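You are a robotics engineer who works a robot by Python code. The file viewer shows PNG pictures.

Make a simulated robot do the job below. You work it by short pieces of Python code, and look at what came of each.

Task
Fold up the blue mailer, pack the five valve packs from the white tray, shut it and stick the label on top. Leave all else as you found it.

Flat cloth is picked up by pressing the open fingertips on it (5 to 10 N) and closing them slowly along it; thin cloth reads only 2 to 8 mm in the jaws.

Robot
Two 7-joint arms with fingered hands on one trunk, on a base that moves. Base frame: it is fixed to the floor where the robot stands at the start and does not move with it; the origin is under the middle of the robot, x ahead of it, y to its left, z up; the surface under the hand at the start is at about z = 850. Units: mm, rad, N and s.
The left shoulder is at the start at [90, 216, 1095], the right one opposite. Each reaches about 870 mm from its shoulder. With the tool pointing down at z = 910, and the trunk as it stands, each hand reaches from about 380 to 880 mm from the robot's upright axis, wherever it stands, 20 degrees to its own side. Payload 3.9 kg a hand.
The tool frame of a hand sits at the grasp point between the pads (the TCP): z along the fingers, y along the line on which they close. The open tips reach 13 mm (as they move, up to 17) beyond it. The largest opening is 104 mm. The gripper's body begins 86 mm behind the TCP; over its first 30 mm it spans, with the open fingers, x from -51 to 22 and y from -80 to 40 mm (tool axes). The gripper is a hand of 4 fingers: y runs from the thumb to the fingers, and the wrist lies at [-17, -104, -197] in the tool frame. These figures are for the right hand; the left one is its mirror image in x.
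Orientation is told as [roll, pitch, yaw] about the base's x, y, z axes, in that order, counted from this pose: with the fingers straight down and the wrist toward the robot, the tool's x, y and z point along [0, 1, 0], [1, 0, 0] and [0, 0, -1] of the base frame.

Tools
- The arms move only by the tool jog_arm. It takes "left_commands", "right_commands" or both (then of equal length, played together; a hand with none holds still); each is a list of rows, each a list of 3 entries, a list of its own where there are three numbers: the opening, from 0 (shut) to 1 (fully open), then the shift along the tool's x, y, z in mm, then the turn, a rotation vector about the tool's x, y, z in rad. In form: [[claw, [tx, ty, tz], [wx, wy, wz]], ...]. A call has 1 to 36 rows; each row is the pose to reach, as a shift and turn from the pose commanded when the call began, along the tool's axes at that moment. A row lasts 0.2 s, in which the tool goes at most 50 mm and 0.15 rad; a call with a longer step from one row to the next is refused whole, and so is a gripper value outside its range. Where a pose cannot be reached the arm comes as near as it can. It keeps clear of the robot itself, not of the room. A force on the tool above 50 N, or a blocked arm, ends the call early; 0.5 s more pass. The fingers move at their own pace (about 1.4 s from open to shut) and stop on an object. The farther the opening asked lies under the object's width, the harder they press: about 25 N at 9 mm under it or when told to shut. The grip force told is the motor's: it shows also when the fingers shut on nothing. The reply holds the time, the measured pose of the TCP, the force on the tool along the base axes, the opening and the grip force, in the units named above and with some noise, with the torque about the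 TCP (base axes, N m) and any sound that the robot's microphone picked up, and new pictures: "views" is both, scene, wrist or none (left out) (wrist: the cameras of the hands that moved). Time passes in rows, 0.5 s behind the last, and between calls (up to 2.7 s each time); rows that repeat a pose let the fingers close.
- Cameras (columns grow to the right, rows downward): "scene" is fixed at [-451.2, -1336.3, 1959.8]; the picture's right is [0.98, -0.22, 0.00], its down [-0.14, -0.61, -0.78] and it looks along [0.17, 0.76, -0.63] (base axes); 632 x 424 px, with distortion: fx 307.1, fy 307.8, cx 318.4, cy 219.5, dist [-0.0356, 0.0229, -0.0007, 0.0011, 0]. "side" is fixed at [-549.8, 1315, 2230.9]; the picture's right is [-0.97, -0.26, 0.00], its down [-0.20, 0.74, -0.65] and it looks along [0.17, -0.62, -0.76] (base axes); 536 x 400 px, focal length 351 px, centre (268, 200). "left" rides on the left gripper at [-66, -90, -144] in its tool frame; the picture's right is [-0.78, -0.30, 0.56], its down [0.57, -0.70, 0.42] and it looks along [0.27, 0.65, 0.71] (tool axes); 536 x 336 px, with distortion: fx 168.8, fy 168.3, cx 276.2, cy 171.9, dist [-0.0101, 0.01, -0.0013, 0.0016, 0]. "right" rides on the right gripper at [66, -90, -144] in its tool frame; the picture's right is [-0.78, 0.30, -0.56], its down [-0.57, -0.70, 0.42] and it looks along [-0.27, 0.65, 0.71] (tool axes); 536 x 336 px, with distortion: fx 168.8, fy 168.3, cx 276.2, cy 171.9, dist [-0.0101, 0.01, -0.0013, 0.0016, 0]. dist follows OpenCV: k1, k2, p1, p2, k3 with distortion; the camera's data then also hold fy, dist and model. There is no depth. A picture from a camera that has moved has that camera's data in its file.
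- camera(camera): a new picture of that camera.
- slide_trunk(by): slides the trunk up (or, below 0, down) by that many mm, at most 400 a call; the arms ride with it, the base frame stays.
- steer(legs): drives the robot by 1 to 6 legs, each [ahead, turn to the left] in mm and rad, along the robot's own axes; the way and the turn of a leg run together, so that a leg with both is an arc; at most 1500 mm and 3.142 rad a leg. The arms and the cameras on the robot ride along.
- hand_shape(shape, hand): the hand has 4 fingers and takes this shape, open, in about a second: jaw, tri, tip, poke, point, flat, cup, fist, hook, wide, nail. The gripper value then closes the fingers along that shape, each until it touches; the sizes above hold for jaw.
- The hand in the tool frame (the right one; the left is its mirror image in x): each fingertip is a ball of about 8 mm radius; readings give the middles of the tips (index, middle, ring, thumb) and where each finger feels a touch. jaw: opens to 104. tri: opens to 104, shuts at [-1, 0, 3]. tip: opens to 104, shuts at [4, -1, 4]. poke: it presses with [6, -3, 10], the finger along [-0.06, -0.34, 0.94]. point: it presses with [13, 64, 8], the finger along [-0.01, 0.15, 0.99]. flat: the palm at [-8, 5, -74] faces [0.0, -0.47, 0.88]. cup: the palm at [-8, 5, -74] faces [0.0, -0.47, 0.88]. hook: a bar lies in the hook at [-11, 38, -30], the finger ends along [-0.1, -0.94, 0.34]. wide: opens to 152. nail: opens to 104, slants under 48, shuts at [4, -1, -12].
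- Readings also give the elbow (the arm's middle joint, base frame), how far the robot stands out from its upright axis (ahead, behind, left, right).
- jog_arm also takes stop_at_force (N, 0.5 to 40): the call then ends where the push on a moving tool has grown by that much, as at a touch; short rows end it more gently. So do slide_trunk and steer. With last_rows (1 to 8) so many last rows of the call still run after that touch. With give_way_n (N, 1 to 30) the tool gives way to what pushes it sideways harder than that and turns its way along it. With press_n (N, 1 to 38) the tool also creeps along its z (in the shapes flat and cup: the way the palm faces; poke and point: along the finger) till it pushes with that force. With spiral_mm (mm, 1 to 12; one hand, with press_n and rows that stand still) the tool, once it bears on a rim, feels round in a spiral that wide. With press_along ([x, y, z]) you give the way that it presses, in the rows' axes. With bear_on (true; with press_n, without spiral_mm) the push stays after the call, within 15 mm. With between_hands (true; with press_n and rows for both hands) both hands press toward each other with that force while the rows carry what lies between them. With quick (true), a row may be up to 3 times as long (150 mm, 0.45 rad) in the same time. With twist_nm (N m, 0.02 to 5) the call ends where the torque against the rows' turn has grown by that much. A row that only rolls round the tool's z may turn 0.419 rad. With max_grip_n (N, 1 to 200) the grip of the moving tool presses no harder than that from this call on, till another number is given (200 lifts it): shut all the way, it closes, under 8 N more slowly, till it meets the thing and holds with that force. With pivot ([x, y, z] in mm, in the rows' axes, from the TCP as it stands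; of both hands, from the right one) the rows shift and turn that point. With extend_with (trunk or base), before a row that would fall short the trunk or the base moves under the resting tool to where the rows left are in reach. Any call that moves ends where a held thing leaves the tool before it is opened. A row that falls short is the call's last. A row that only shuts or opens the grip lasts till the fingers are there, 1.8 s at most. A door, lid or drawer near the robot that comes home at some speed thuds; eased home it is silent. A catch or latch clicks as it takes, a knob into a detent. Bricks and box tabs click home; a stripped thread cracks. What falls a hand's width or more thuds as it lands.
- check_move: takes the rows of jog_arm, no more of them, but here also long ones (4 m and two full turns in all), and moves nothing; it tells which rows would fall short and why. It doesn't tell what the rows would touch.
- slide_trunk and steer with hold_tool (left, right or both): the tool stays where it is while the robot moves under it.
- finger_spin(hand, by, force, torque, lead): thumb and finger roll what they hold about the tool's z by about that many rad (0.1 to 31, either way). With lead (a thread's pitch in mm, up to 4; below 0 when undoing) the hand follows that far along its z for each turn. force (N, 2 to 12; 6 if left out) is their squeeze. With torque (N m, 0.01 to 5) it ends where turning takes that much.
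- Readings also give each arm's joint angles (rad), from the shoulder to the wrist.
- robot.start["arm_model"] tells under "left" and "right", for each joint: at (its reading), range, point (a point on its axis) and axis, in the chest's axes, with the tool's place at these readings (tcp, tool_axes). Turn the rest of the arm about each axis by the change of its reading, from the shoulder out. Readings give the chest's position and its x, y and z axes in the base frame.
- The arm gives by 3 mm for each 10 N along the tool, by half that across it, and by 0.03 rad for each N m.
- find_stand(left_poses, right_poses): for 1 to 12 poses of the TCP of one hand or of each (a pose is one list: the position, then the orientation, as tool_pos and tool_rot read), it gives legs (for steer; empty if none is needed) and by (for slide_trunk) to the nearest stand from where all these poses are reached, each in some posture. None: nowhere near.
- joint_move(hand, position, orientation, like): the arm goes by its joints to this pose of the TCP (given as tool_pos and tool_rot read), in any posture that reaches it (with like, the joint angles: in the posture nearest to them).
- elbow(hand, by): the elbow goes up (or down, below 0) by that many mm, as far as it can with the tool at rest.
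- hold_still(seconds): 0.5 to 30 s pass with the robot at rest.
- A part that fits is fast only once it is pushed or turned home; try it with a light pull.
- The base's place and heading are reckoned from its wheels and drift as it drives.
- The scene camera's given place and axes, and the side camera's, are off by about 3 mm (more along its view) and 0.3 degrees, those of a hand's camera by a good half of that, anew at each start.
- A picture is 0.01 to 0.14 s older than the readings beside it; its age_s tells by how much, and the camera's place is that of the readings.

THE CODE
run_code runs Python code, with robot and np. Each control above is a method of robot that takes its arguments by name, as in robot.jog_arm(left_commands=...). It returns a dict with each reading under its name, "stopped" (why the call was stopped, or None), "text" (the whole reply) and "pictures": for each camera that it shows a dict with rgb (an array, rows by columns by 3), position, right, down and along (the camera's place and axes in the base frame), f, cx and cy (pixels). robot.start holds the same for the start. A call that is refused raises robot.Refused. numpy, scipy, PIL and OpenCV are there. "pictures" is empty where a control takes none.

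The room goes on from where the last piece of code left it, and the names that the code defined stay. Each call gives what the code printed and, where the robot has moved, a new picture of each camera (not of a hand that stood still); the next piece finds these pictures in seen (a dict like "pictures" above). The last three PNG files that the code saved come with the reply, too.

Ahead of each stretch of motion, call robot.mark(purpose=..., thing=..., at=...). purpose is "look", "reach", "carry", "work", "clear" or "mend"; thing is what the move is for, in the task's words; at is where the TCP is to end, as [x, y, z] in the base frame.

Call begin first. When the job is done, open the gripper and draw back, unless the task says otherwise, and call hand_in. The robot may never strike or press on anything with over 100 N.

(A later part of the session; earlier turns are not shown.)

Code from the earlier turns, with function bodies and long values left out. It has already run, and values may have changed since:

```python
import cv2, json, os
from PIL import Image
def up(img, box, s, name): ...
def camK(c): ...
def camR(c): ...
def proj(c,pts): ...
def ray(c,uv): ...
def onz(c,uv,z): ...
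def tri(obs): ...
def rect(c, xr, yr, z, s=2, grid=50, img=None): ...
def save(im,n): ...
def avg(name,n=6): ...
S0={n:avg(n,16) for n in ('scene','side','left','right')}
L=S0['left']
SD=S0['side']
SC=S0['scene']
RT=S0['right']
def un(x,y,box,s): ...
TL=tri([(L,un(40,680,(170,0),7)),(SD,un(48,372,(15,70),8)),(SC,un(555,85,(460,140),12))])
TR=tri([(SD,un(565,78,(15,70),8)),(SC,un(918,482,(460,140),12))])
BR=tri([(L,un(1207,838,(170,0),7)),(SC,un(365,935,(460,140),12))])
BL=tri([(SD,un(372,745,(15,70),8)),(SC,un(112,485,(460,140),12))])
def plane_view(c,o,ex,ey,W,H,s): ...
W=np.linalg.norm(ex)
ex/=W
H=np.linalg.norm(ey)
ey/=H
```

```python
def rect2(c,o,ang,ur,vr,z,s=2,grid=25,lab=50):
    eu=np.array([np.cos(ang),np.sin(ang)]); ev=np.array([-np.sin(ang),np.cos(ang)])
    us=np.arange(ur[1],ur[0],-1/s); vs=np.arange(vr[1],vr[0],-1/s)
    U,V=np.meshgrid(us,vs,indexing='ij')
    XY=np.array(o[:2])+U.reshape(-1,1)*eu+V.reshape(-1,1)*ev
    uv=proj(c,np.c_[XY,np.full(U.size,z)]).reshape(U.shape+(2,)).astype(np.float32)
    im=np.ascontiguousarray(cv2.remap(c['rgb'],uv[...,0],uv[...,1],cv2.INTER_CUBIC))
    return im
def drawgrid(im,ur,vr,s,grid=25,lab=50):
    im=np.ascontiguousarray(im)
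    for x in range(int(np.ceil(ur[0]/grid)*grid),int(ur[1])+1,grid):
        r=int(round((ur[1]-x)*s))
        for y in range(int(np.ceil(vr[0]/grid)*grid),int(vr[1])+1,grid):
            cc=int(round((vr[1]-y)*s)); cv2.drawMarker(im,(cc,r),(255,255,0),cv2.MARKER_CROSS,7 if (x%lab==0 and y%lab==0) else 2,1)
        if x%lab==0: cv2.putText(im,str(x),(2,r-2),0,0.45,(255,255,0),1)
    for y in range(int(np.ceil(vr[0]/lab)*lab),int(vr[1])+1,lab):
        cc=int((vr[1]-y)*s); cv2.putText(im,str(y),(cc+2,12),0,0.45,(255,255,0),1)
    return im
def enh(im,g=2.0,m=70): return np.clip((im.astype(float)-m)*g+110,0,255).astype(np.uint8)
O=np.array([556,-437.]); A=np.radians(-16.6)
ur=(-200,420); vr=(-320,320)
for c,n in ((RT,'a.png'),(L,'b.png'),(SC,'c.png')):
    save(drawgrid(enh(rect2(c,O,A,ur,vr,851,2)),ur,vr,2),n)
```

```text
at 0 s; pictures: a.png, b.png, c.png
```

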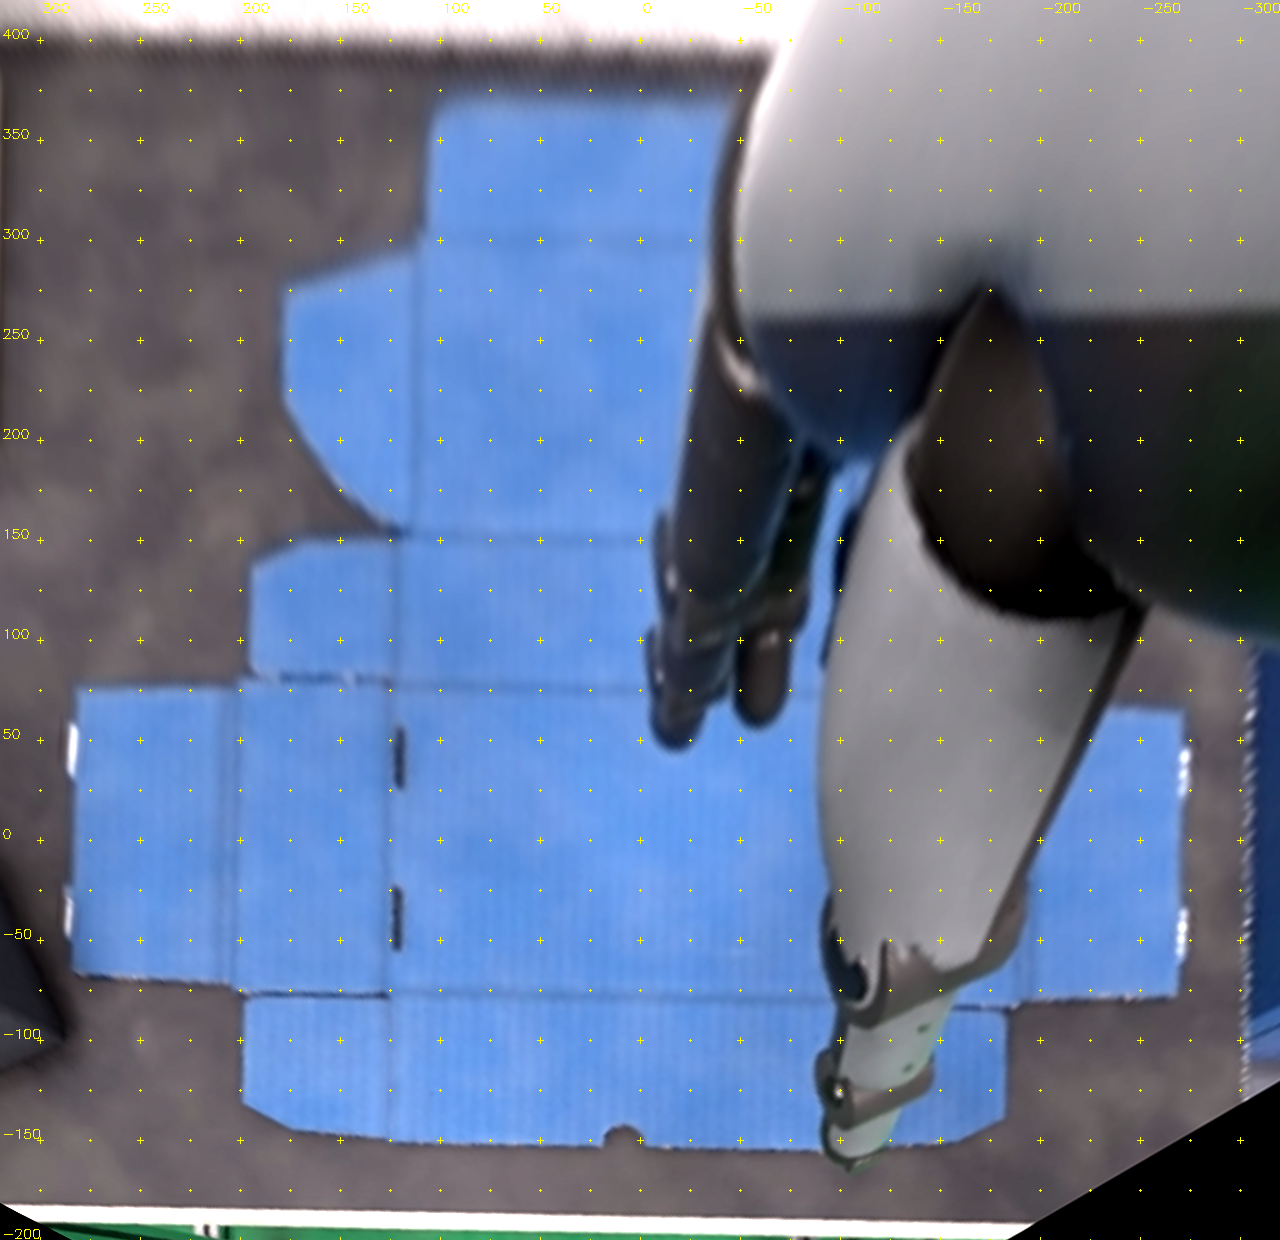

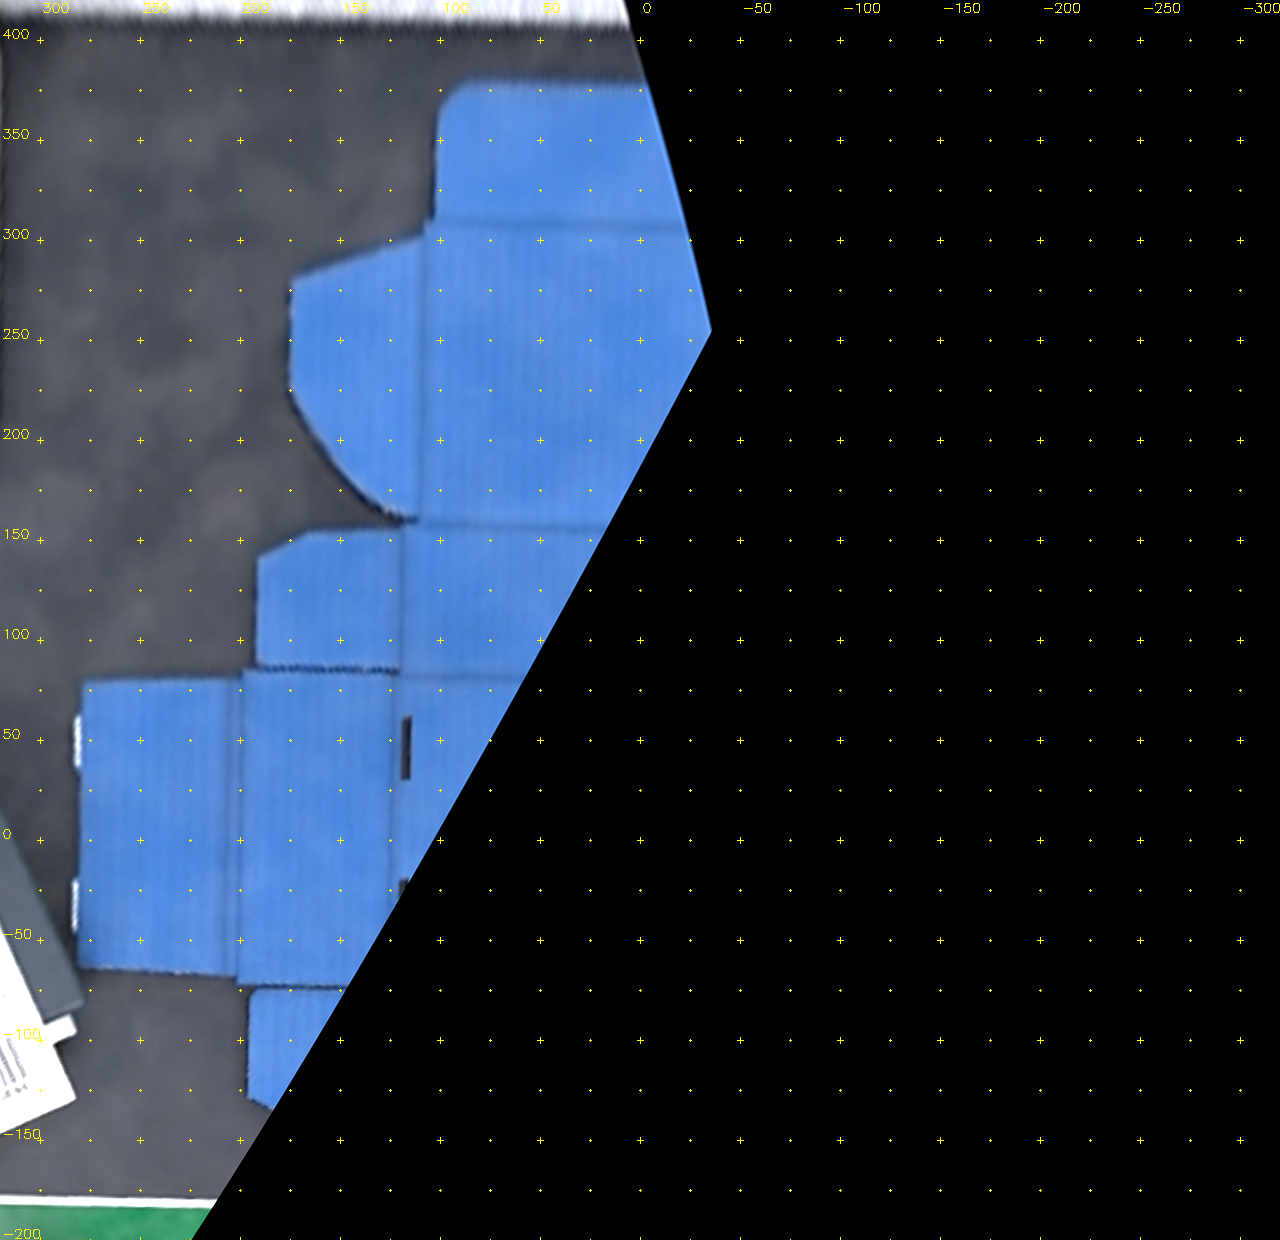

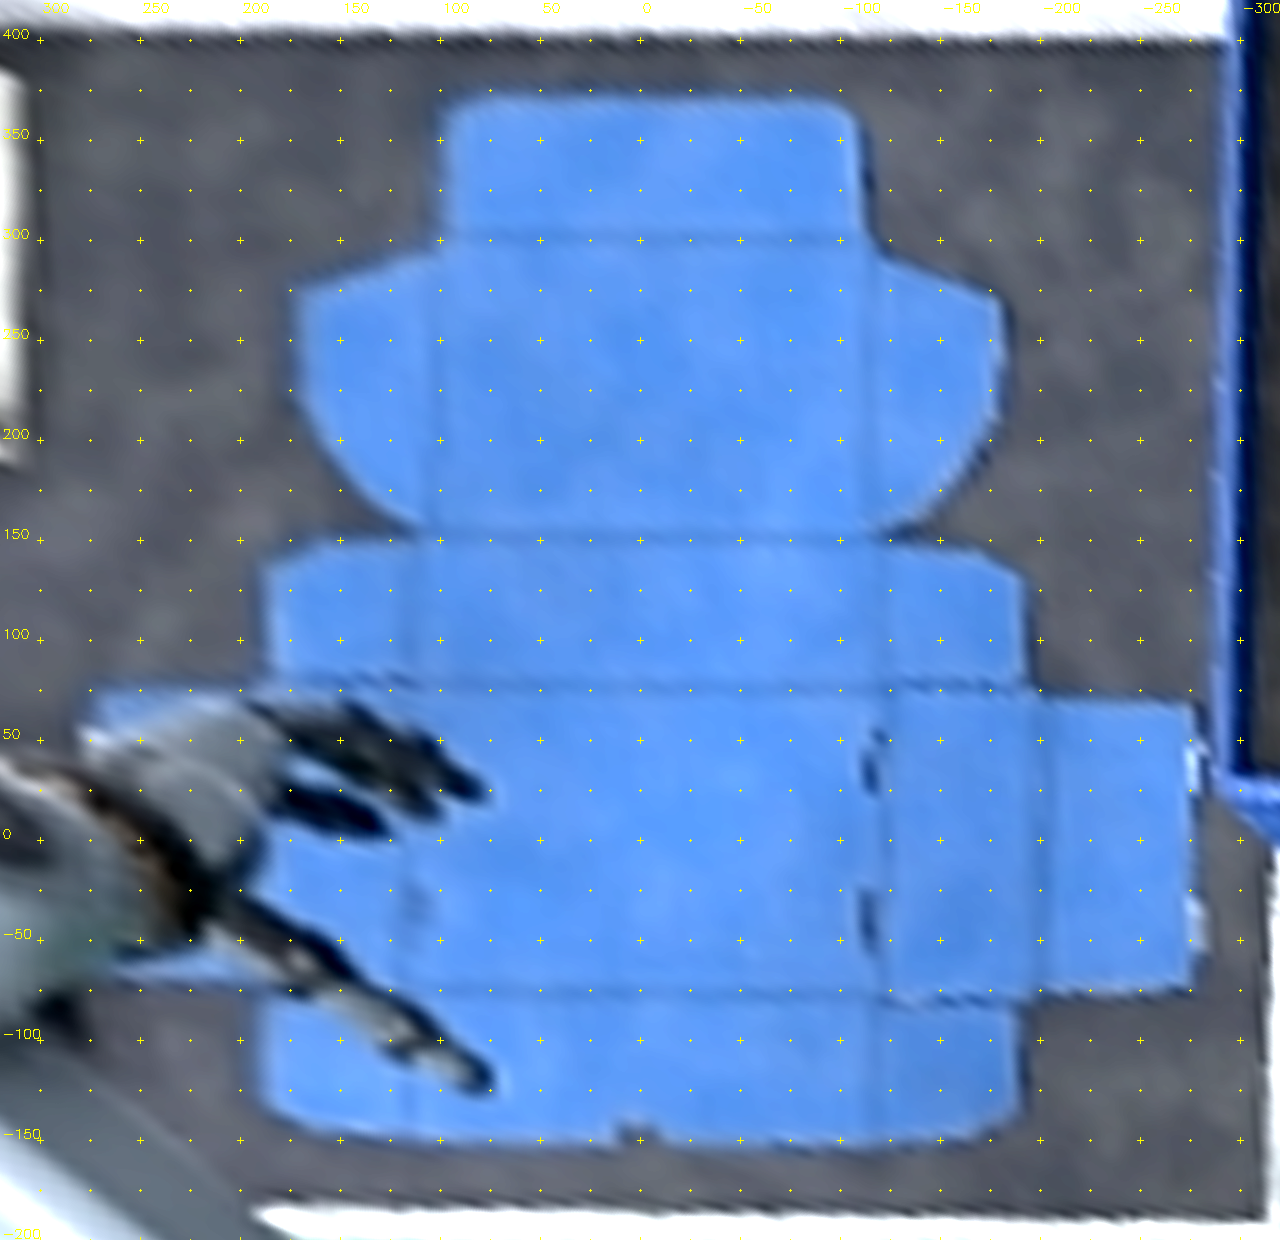

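```python
up(RT['rgb'],(230,130,350,290),7,'a.png')
up(SC['rgb'],(290,200,632,424),4,'b.png')
up(SD['rgb'],(100,0,320,280),4,'c.png')
```

```text
at 0 s; pictures: a.png, b.png, c.png
```

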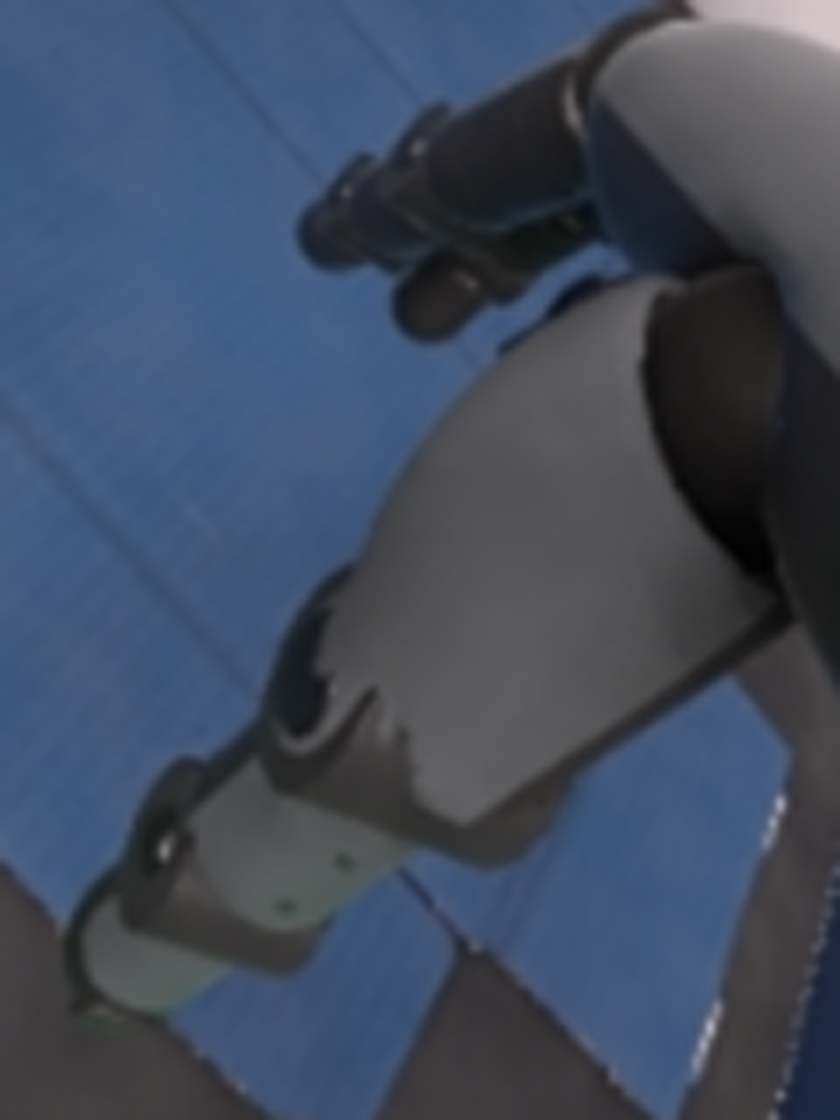

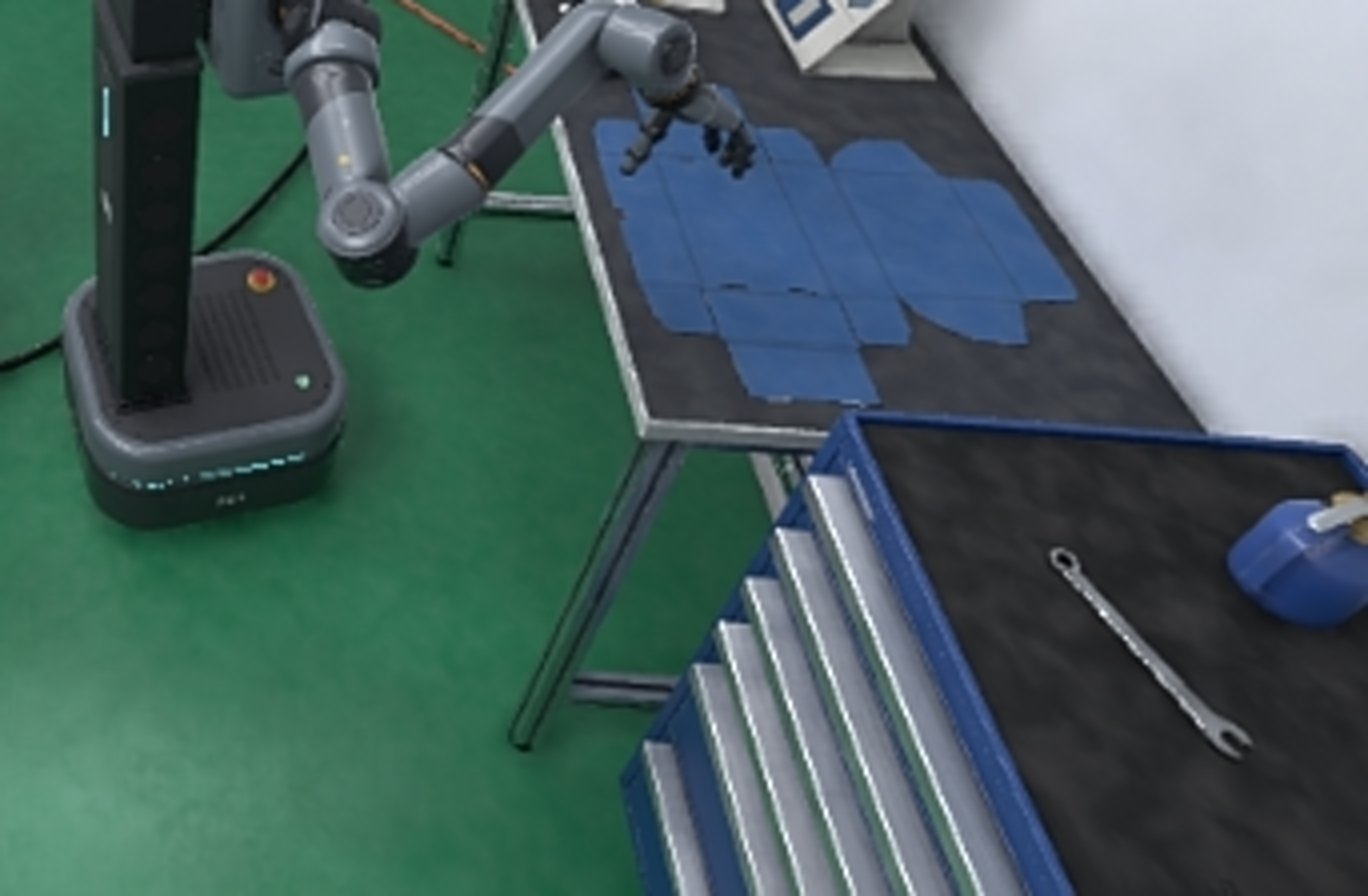

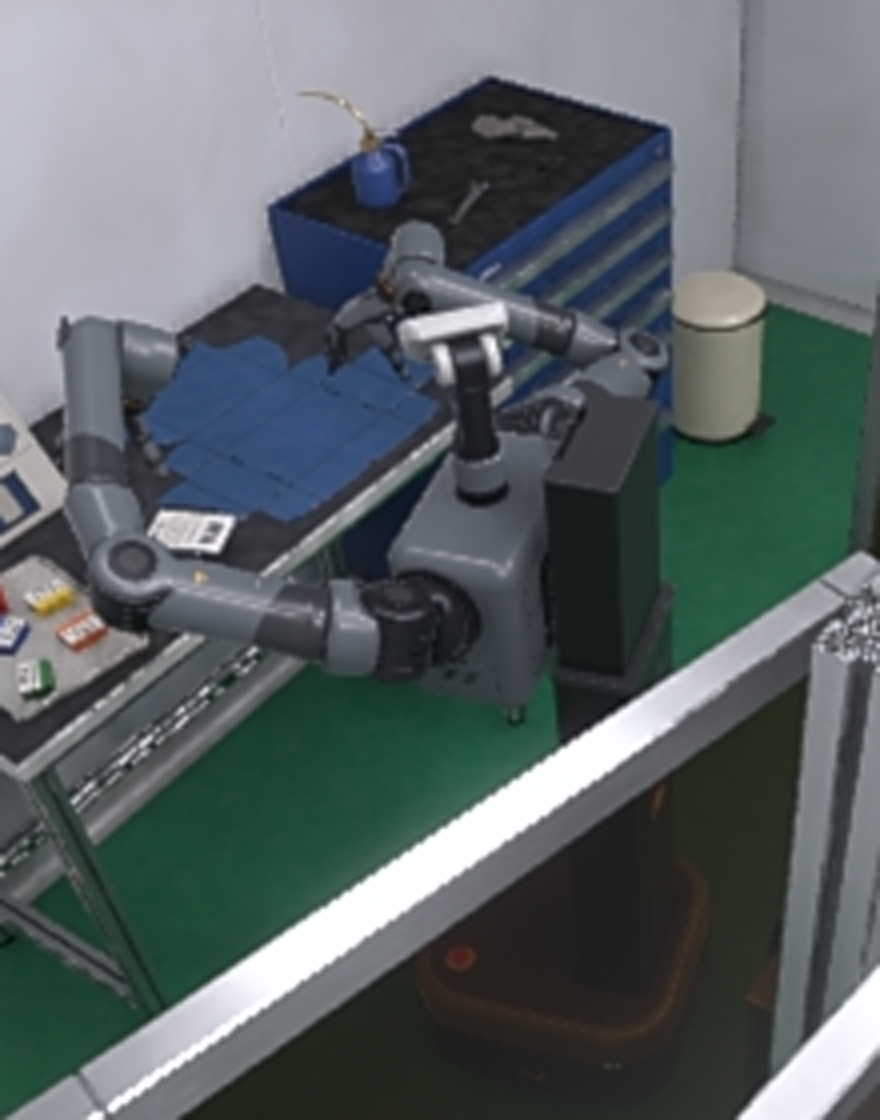

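```python
np.set_printoptions(precision=1,suppress=True,linewidth=160)
def toB(p,o=None,a=None):
    o=O if o is None else o; a=A if a is None else a
    p=np.asarray(p,float); d=p[...,:2]-o
    return np.stack([d[...,0]*np.cos(a)+d[...,1]*np.sin(a),-d[...,0]*np.sin(a)+d[...,1]*np.cos(a),p[...,2]],-1)
# cabinet
p=tri([(SC,un(1345,447,(290,200),4)),(SD,un(272,207,(100,0),4))]); print('cab back-left',p,toB(p[0]))
zc=p[0][2]
print('cab front-left',toB(onz(SC,un(848,413,(290,200),4),zc)))
print('cab front-right',toB(onz(SD,un(670,128,(100,0),4),zc)))
print('table FR',toB(onz(SC,un(643,424,(290,200),4),850)))
print('table leg',toB(onz(SC,un(520,748,(290,200),4),0)))
print('base corners',onz(SC,[un(345,375,(290,200),4),un(65,330,(290,200),4),un(250,250,(290,200),4),un(200,500,(290,200),4)],230))
up(L['rgb'],(290,150,450,300),7,'a.png')
up(RT['rgb'],(0,0,200,110),6,'b.png')
up(SD['rgb'],(70,115,175,185),11,'c.png')
```

```text
cab back-left (array([ 827.7, -923.6,  965.6]), [array([-0.9,  0.4]), array([-0.3, -0.3])]) [ 399.4 -388.7  965.6]
cab front-left [[ -49.3 -380.7  965.6]]
cab front-right [[  -60.9 -1047.3   965.6]]
table FR [[-199.6 -320.3  850. ]]
table leg [[-150. -298.    0.]]
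base corners [[ 226.  -118.3  230. ]
 [-229.6   84.6  230. ]
 [ 153.2  200.3  230. ]
 [ -84.7 -298.7  230. ]]
at 0 s; pictures: a.png, b.png, c.png
```

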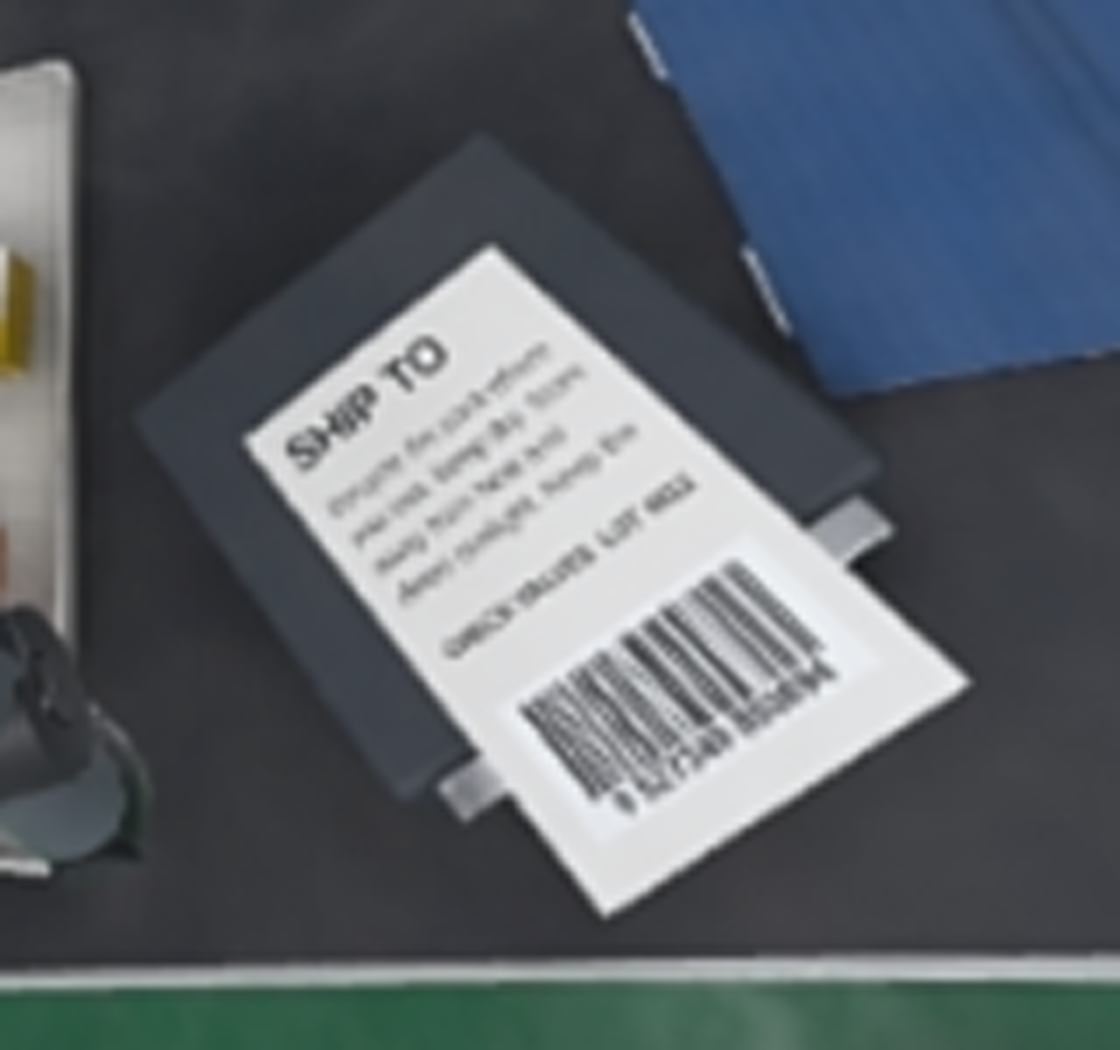

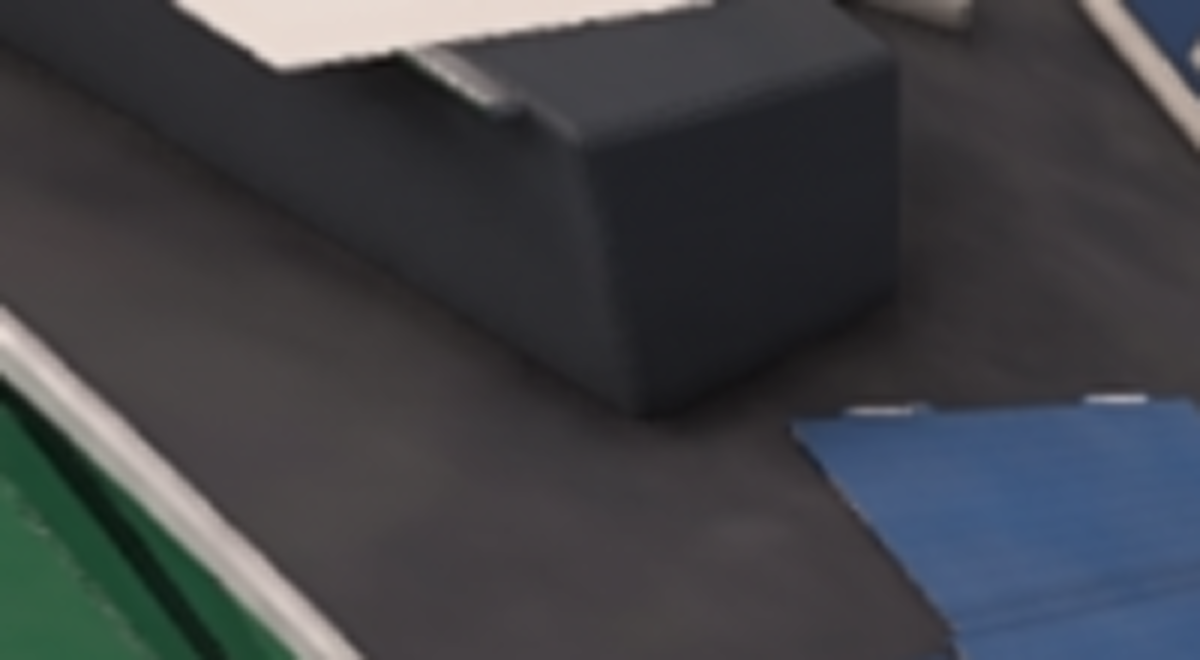

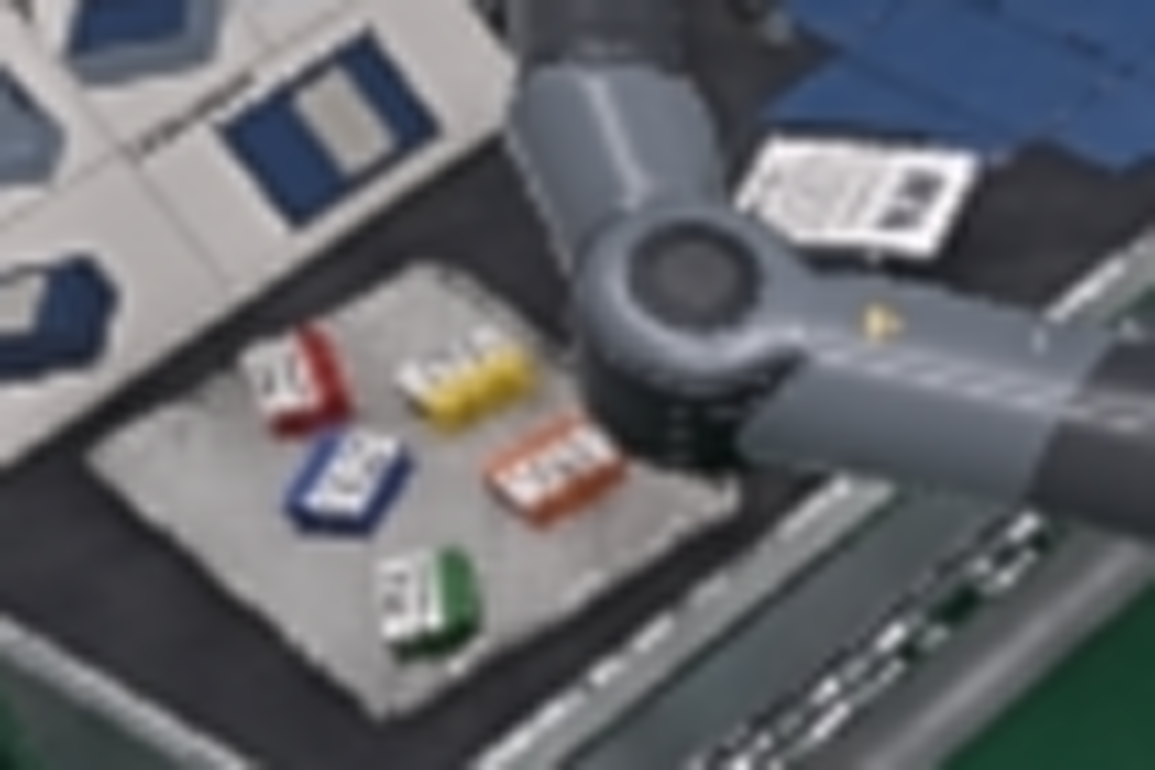

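```python
lb=lambda x,y:un(x,y,(290,150),7); rb=lambda x,y:un(x,y,(0,0),6); sb=lambda x,y:un(x,y,(70,115),11)
for n,o in dict(labFR=[(L,lb(972,682)),(RT,rb(280,70)),(SD,sb(980,152))],labFL=[(L,lb(606,918)),(SD,sb(935,257))],labBR=[(L,lb(493,245)),(SD,sb(772,138))],
   blkFR=[(L,lb(882,468)),(RT,rb(585,145))],blkBR=[(L,lb(483,130)),(RT,rb(895,55))]).items():
    p=tri(o); print(n,p,toB(p[0]))
print('blk foot',onz(RT,[rb(645,418),rb(895,295)],850),toB(onz(RT,[rb(645,418),rb(895,295)],850)))
# blank feature points picked in the rectified views -> pixel coordinates
def rpix(c,px,py):
    u=420-py/2; v=320-px/2
    XY=O+u*np.array([np.cos(A),np.sin(A)])+v*np.array([-np.sin(A),np.cos(A)])
    return proj(c,np.r_[XY,851])[0]
for n,a,b in [('slotLB',(400,758),(406,748)),('innerL back',(76,688),(83,682)),('innerL front',(74,974),(79,967)),('earBL',(252,570),(258,558)),('dust',(286,291),(292,280)),('earFL',(243,1103),(249,1098)),('baseBL',(394,681),(400,673))]:
    p=tri([(RT,rpix(RT,*a)),(L,rpix(L,*b))]); print(n,toB(p[0]),p[1])
for n,a,b in [('innerR back',(1186,711),(1196,705)),('innerR front',(1177,997),(1194,990)),('notch',(624,1126),(636,1122)),('earFR',(1005,1117),(1022,1112)),('dust',(286,291),(297,290))]:
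    p=tri([(RT,rpix(RT,*a)),(SC,rpix(SC,*b))]); print(n,toB(p[0]),p[1])
```

```text
labFR (array([ 507.3, -120.1,  925.9]), [array([1.4, 1.6]), array([ 2.6, -0.3]), array([-0. ,  0.2])]) [-137.2  289.8  925.9]
labFL (array([498.3, -44.1, 917.7]), [array([0.8, 0.5]), array([-0.2,  0. ])]) [-167.6  360.   917.7]
labBR (array([ 623.3, -105.5,  923.8]), [array([-0.1, -0. ]), array([0., 0.])]) [-30.2 336.9 923.8]
blkFR (array([ 544.1, -134.1,  921.5]), [array([0.1, 0.7]), array([1. , 0.1])]) [-97.9 286.9 921.5]
blkBR (array([ 648.9, -120.3,  923.8]), [array([0.1, 1. ]), array([ 1.1, -0.1])]) [ -1.5 330.  923.8]
blk foot [[ 544.9 -132.1  850. ]
 [ 649.6 -117.8  850. ]] [[-97.8 289.  850. ]
 [ -1.5 332.7 850. ]]
slotLB [ 42.7 119.3 852.4] [array([ 0.9, -0.4]), array([-0.2,  1.5])]
innerL back [ 75.2 279.5 853.9] [array([ 0.7, -0.2]), array([0. , 0.8])]
innerL front [-65.9 281.3 852.7] [array([ 1.3, -0.1]), array([0.1, 1.1])]
earBL [136.4 193.1 852.9] [array([ 0.9, -0.4]), array([-0.1,  1.2])]
dust [274.6 176.1 853. ] [array([ 0.6, -0.3]), array([-0.1,  0.9])]
earFL [-130.7  196.7  853.2] [array([ 1.3, -0.2]), array([0.5, 1.3])]
baseBL [ 80.3 122.2 852.7] [array([ 0.7, -0.3]), array([-0.1,  1.1])]
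innerR back [  68.7 -276.1  848. ] [array([ 0.2, -0.2]), array([-0.2,  0.1])]
innerR front [ -74.  -273.8  846.1] [array([ 0.5, -0.6]), array([-0.4,  0.1])]
notch [-139.5    8.   845. ] [array([ 0.8, -0.5]), array([-0.3,  0. ])]
earFR [-134.9 -186.5  845.4] [array([ 0.7, -0.7]), array([-0.4,  0. ])]
dust [280.1 178.5 846.6] [array([-0.1,  0.4]), array([ 0.1, -0.2])]
at 0 s; pictures: none, as the robot has not moved
```

```python
from scipy.spatial.transform import Rotation as Rot, Slerp
from scipy.optimize import least_squares
R0=np.array([[0,1,0],[1,0,0],[0,0,-1.]]).T
def rpy2R(r): return Rot.from_euler('xyz',r).as_matrix()@R0
def R2rpy(R): return Rot.from_matrix(R@R0.T).as_euler('xyz')
def Rx(d): return Rot.from_euler('x',d,degrees=True).as_matrix()
def Ry(d): return Rot.from_euler('y',d,degrees=True).as_matrix()
def Rz(d): return Rot.from_euler('z',d,degrees=True).as_matrix()
AM=robot.start['arm_model']
def rotm(a,t):
    K=np.array([[0,-a[2],a[1]],[a[2],0,-a[0]],[-a[1],a[0],0]]); return np.eye(3)+np.sin(t)*K+(1-np.cos(t))*K@K
for h in AM:
    m=AM[h]; m['_ax']=np.array(m['axis'])/np.linalg.norm(m['axis'],axis=1,keepdims=True); m['_pt']=np.array(m['point']); m['_at']=np.array(m['at']); m['_rg']=np.array(m['range'])
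def fk(h,q,full=False):
    m=AM[h]; R=np.eye(3); t=np.zeros(3); pts=[]; axs=[]
    for i in range(7):
        pts.append(R@m['_pt'][i]+t); axs.append(R@m['_ax'][i])
        Ri=rotm(m['_ax'][i],q[i]-m['_at'][i]); t=R@(m['_pt'][i]-Ri@m['_pt'][i])+t; R=R@Ri
    p=R@np.array(m['tcp'])+t; Rt=R@np.array(m['tool_axes']).T
    return (p,Rt,np.array(pts),np.array(axs)) if full else (p,Rt)
def ik(h,p,R,q0,it=60,mar=0.03):
    m=AM[h]; q=np.array(q0,float); lo=m['_rg'][:,0]+mar; hi=m['_rg'][:,1]-mar
    for k in range(it):
        pp,RR,pts,axs=fk(h,q,True)
        e=np.r_[(p-pp)/200,Rot.from_matrix(R@RR.T).as_rotvec()]
        if np.linalg.norm(e)<1e-3: break
        J=np.r_[np.cross(axs,pp-pts).T/200,axs.T]
        w=np.ones(7)
        for _ in range(3):
            Jw=J*w; dq=w*(Jw.T@np.linalg.solve(Jw@Jw.T+0.003*np.eye(6),e))
            bad=((q+dq<lo)&(q<=lo+1e-6))|((q+dq>hi)&(q>=hi-1e-6))
            if not (bad&(w>0)).any(): break
            w[bad]=0
        n=np.abs(dq).max(); 
        if n>0.3: dq*=0.3/n
        q=np.clip(q+dq,lo,hi)
    pp,RR=fk(h,q)
    return q,np.linalg.norm(p-pp),np.linalg.norm(Rot.from_matrix(R@RR.T).as_rotvec())
for h in ('left','right'):
    p,R,pts,axs=fk(h,AM[h]['at'],True)
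    print(h,np.linalg.norm(np.diff(pts,axis=0),axis=1),np.linalg.norm(pts[3]-pts[1]),np.linalg.norm(pts[5]-pts[3]), (pts-p)@R)
# surroundings behind the robot
print('feeder stand feet',onz(SC,[(250,305),(278,305),(282,283)],0))
print('door lower corner',tri([(SC,(271,218)),(SD,(168,400))]))
print('door top',tri([(SC,(257,27)),(SD,(101,280))]))
print('machine table',onz(SC,[(178,277),(196,246)],850),onz(SC,[(229,322)],0))
```

```text
left [ 69.4  86.8 204.7 113.1 239.8  55. ] 290.7871386426848 342.52856815162147 [[ 171.6 -513.5    0.9]
 [ 233.8 -493.3  -22.2]
 [ 268.9 -418.1  -47.6]
 [ 323.8 -232.9 -115.2]
 [ 246.1 -161.8 -156.5]
 [  16.8 -104.5 -196.5]
 [  16.8  -71.4 -152.6]]
right [ 69.5  86.7 204.6 113.1 239.8  55. ] 290.7040763388089 352.76367443374886 [[ 286.1 -347.1  -81.5]
 [ 217.4 -357.4  -84.1]
 [ 136.3 -381.7  -65.1]
 [ -63.1 -413.1  -32. ]
 [ -48.8 -312.8  -82.1]
 [ -16.9 -104.5 -196.5]
 [ -16.8  -71.4 -152.7]]
feeder stand feet [[-656.3  146.    -0. ]
 [-448.   101.1    0. ]
 [-391.3  306.1    0. ]]
door lower corner (array([-184.4, 1045.1,  189.6]), [array([ 21.2, -10.2]), array([44.6,  6.2])])
door top (array([-286.7, 1135.8, 1712.9]), [array([ 6.7, -5.6]), array([35.2, 16.1])])
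machine table [[-893.1 -267.2  850. ]
 [-827.7  -66.   850. ]] [[-812.7   29.8    0. ]]
at 0 s; pictures: none, as the robot has not moved
```

```python
def BR_(yaw=0,pitch=0,roll=0):  # tool orientation in box frame: yaw about z, after pitch (about y) and roll (about x)
    return Rz(yaw)@Ry(pitch)@Rx(roll)@R0
rng=np.random.default_rng(0)
def best_margin(h,pB,RB,stand,dz,n=10):
    Rr=Rz(stand[2]); p=Rr.T@(np.array([pB[0]-stand[0],pB[1]-stand[1],pB[2]+850-1072.8-dz])); R=Rr.T@RB
    best=-1
    m=AM[h]
    for k in range(n):
        q0=np.array(AM['right']['at']) if (k==0 and h=='right') else (np.array(AM['left']['at']) if k==0 else rng.uniform(m['_rg'][:,0],m['_rg'][:,1]))
        q,ep,er=ik(h,p,R,q0,40)
        if ep<2 and er<0.02:
            mg=np.minimum(q-m['_rg'][:,0],m['_rg'][:,1]-q).min(); best=max(best,mg)
    return round(best,2)
tests=[('right',(-140,-50,10),BR_()),('right',(-140,-50,10),BR_(40)),('right',(0,-270,10),BR_(-90)),('right',(0,-100,80),BR_(-90)),('right',(0,-100,40),BR_(90)),('right',(120,-180,10),BR_(90)),('right',(120,-180,10),BR_(-90)),
('left',(0,40,10),BR_(-60)),('left',(0,-80,40),BR_(-90)),('left',(30,270,10),BR_(90)),('left',(100,580,20),BR_(0)),('left',(-90,660,20),BR_(0)),('left',(-145,330,75),BR_(24,-80)),('left',(-50,-20,90),BR_(0,-70)),('right',(150,0,220),BR_(0,-45))]
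for dz in (0,120,240):
    print(dz,[best_margin(h,p,R,(-555,70,0),dz) for h,p,R in tests])
```

```text
0 [np.float64(0.09), np.float64(0.03), np.float64(0.09), np.float64(0.04), np.float64(0.58), np.float64(0.44), np.float64(0.22), np.float64(0.61), np.float64(0.77), np.float64(0.33), np.float64(1.07), np.float64(0.55), np.float64(0.21), np.float64(0.32), np.float64(0.3)]
120 [np.float64(0.2), np.float64(0.3), np.float64(0.39), np.float64(0.06), np.float64(1.01), np.float64(0.54), np.float64(0.26), np.float64(0.69), np.float64(0.79), np.float64(0.22), np.float64(1.2), np.float64(0.8), np.float64(0.59), np.float64(0.51), np.float64(0.75)]
240 [np.float64(0.35), np.float64(0.42), np.float64(0.4), np.float64(0.31), np.float64(0.92), -1, np.float64(0.36), np.float64(0.28), np.float64(0.59), np.float64(0.41), np.float64(0.94), np.float64(1.03), np.float64(0.31), np.float64(0.45), np.float64(0.85)]
at 0 s; pictures: none, as the robot has not moved
```

```python
robot.mark(purpose="reach",thing="blue mailer",at=[330,-750,1120])
r=robot.slide_trunk(by=130)
r=robot.steer(legs=[[0,-1.37],[217,0],[0,1.06]])
print(r['text'])
```

```text
clock: 9.9
left_tool_pos: [189.3, -551.9, 1204.1]
left_tool_rot: [-0.001, 0.0, -1.208]
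left_force: [0.3, -0.3, -0.3]
left_torque: [0.02, -0.01, -0.03]
left_opening: 103.9
left_finger_force: 0.0
left_shape: jaw
left_fingertips: [[-12.5, 60.0, 2.9], [10.7, 60.7, 3.7], [34.9, 59.9, 0.4], [-0.5, -59.8, 0.9]]
left_joint angles: [1.756, 0.792, -1.093, 1.45, -1.861, 1.559, -2.128]
left_elbow: [409.6, -218.8, 1321.4]
right_tool_pos: [-262.9, -546.6, 1119.3]
right_tool_rot: [-0.001, 0.002, -1.208]
right_force: [-0.1, -0.2, 0.3]
right_torque: [-0.03, -0.01, 0.02]
right_opening: 103.5
right_finger_force: 0.1
right_shape: jaw
right_fingertips: [[12.3, 59.0, 3.1], [-10.5, 59.5, 4.0], [-34.7, 60.3, -0.1], [-0.2, -59.7, 1.4]]
right_joint angles: [-0.524, 1.278, 0.918, 2.321, 1.424, -1.422, 0.398]
right_elbow: [-466.5, -178.0, 1154.3]
trunk travel left (down, up): [-654.0, 286.0]
robot x, y, heading: [0.4, 1.1, -1.209]
stands out: [661.0, 235.0, 376.0, 569.0]
chest position: [0.4, 0.4, 1201.8]
chest axes: [[0.354, -0.9353, -0.0001], [0.9353, 0.354, 0.0001], [-0.0001, -0.0002, 1.0]]
stops so far: 1
stopped in leg 1: the robot was blocked (the scanner: something stands in an arm's way); the commanded pose is now the measured one
at 10 s; pictures: scene, right, left, side
```

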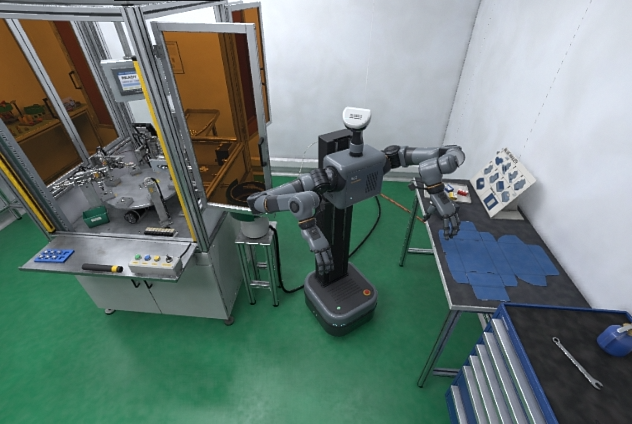

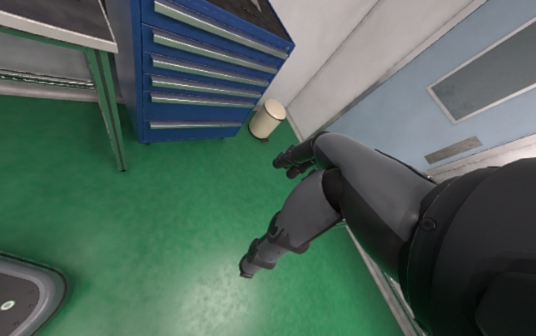

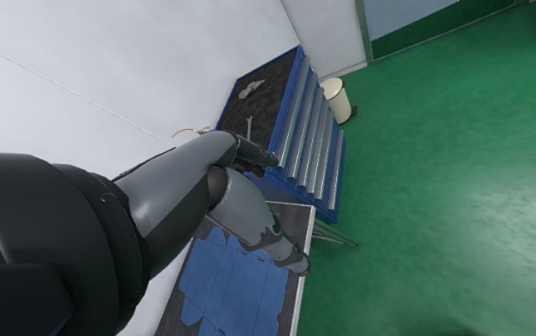

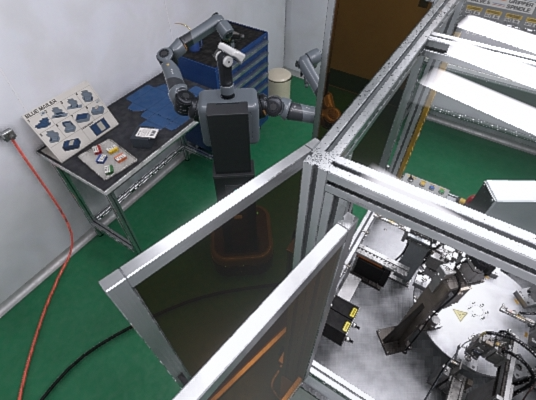

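```python
robot.mark(purpose="reach",thing="blue mailer",at=[330,-720,1120])
r=robot.steer(legs=[[185,0],[0,0.89]])
print(r['text'])
```

```text
clock: 14.0
left_tool_pos: [608.8, -378.4, 1202.7]
left_tool_rot: [0.001, -0.001, -0.336]
left_force: [0.0, 0.0, 0.7]
left_torque: [0.0, 0.01, -0.03]
left_opening: 103.9
left_finger_force: 0.1
left_shape: jaw
left_fingertips: [[-12.5, 60.0, 2.9], [10.7, 60.7, 3.7], [34.9, 59.9, 0.4], [-0.5, -59.8, 0.9]]
left_joint angles: [1.756, 0.792, -1.093, 1.45, -1.861, 1.559, -2.128]
left_elbow: [494.6, 5.3, 1318.9]
right_tool_pos: [311.6, -721.2, 1119.7]
right_tool_rot: [0.002, 0.002, -0.337]
right_force: [0.0, -0.1, -1.0]
right_torque: [-0.04, 0.02, -0.01]
right_opening: 103.6
right_finger_force: 0.1
right_shape: jaw
right_fingertips: [[12.3, 59.0, 3.1], [-10.5, 59.5, 4.0], [-34.7, 60.3, -0.1], [-0.2, -59.7, 1.4]]
right_joint angles: [-0.524, 1.278, 0.916, 2.32, 1.424, -1.422, 0.396]
right_elbow: [-96.0, -644.2, 1151.5]
trunk travel left (down, up): [-654.0, 286.0]
robot x, y, heading: [59.4, -168.6, -0.338]
stands out: [661.0, 241.0, 377.0, 569.0]
chest position: [64.3, -168.8, 1200.5]
chest axes: [[0.9437, -0.3308, -0.0002], [0.3308, 0.9437, 0.0001], [0.0002, -0.0001, 1.0]]
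stops so far: 1
at 14 s; pictures: scene, right, left, side
```

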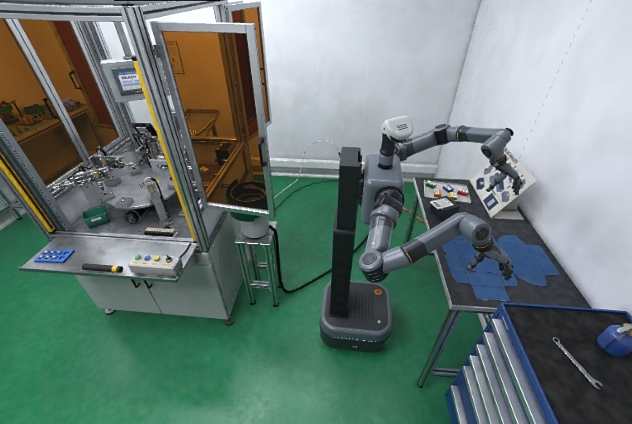

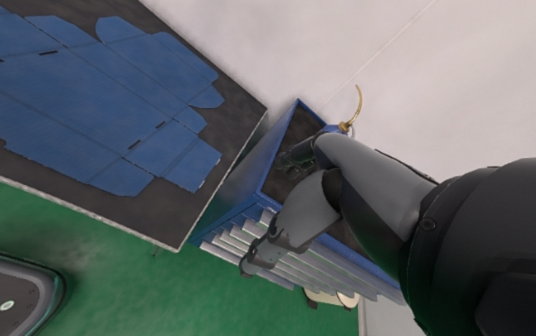

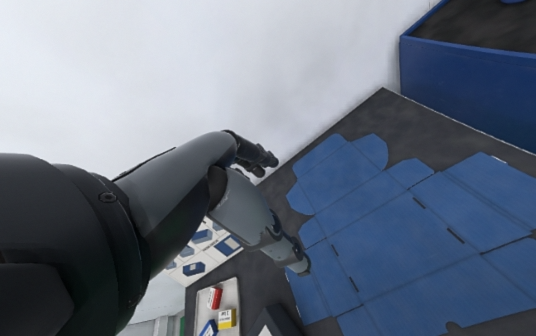

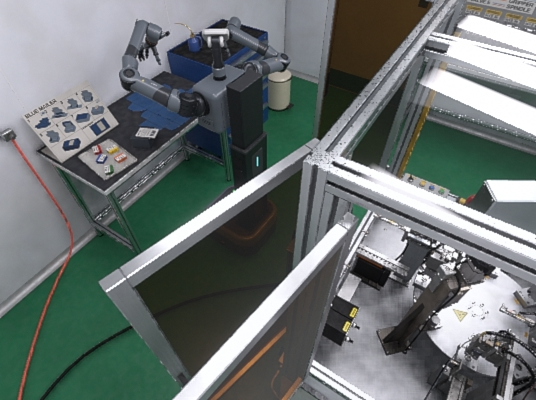

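```python
ST=r
S1={n:avg(n,12) for n in ('scene','side','left','right')}
A=np.radians(-17.4); O=np.array([557,-433.])
ur=(-200,420); vr=(-320,320)
for c,n in ((S1['right'],'a.png'),(S1['left'],'b.png')):
    save(drawgrid(enh(rect2(c,O,A,ur,vr,852.5,2)),ur,vr,2),n)
```

```text
at 14 s; pictures: a.png, b.png
```

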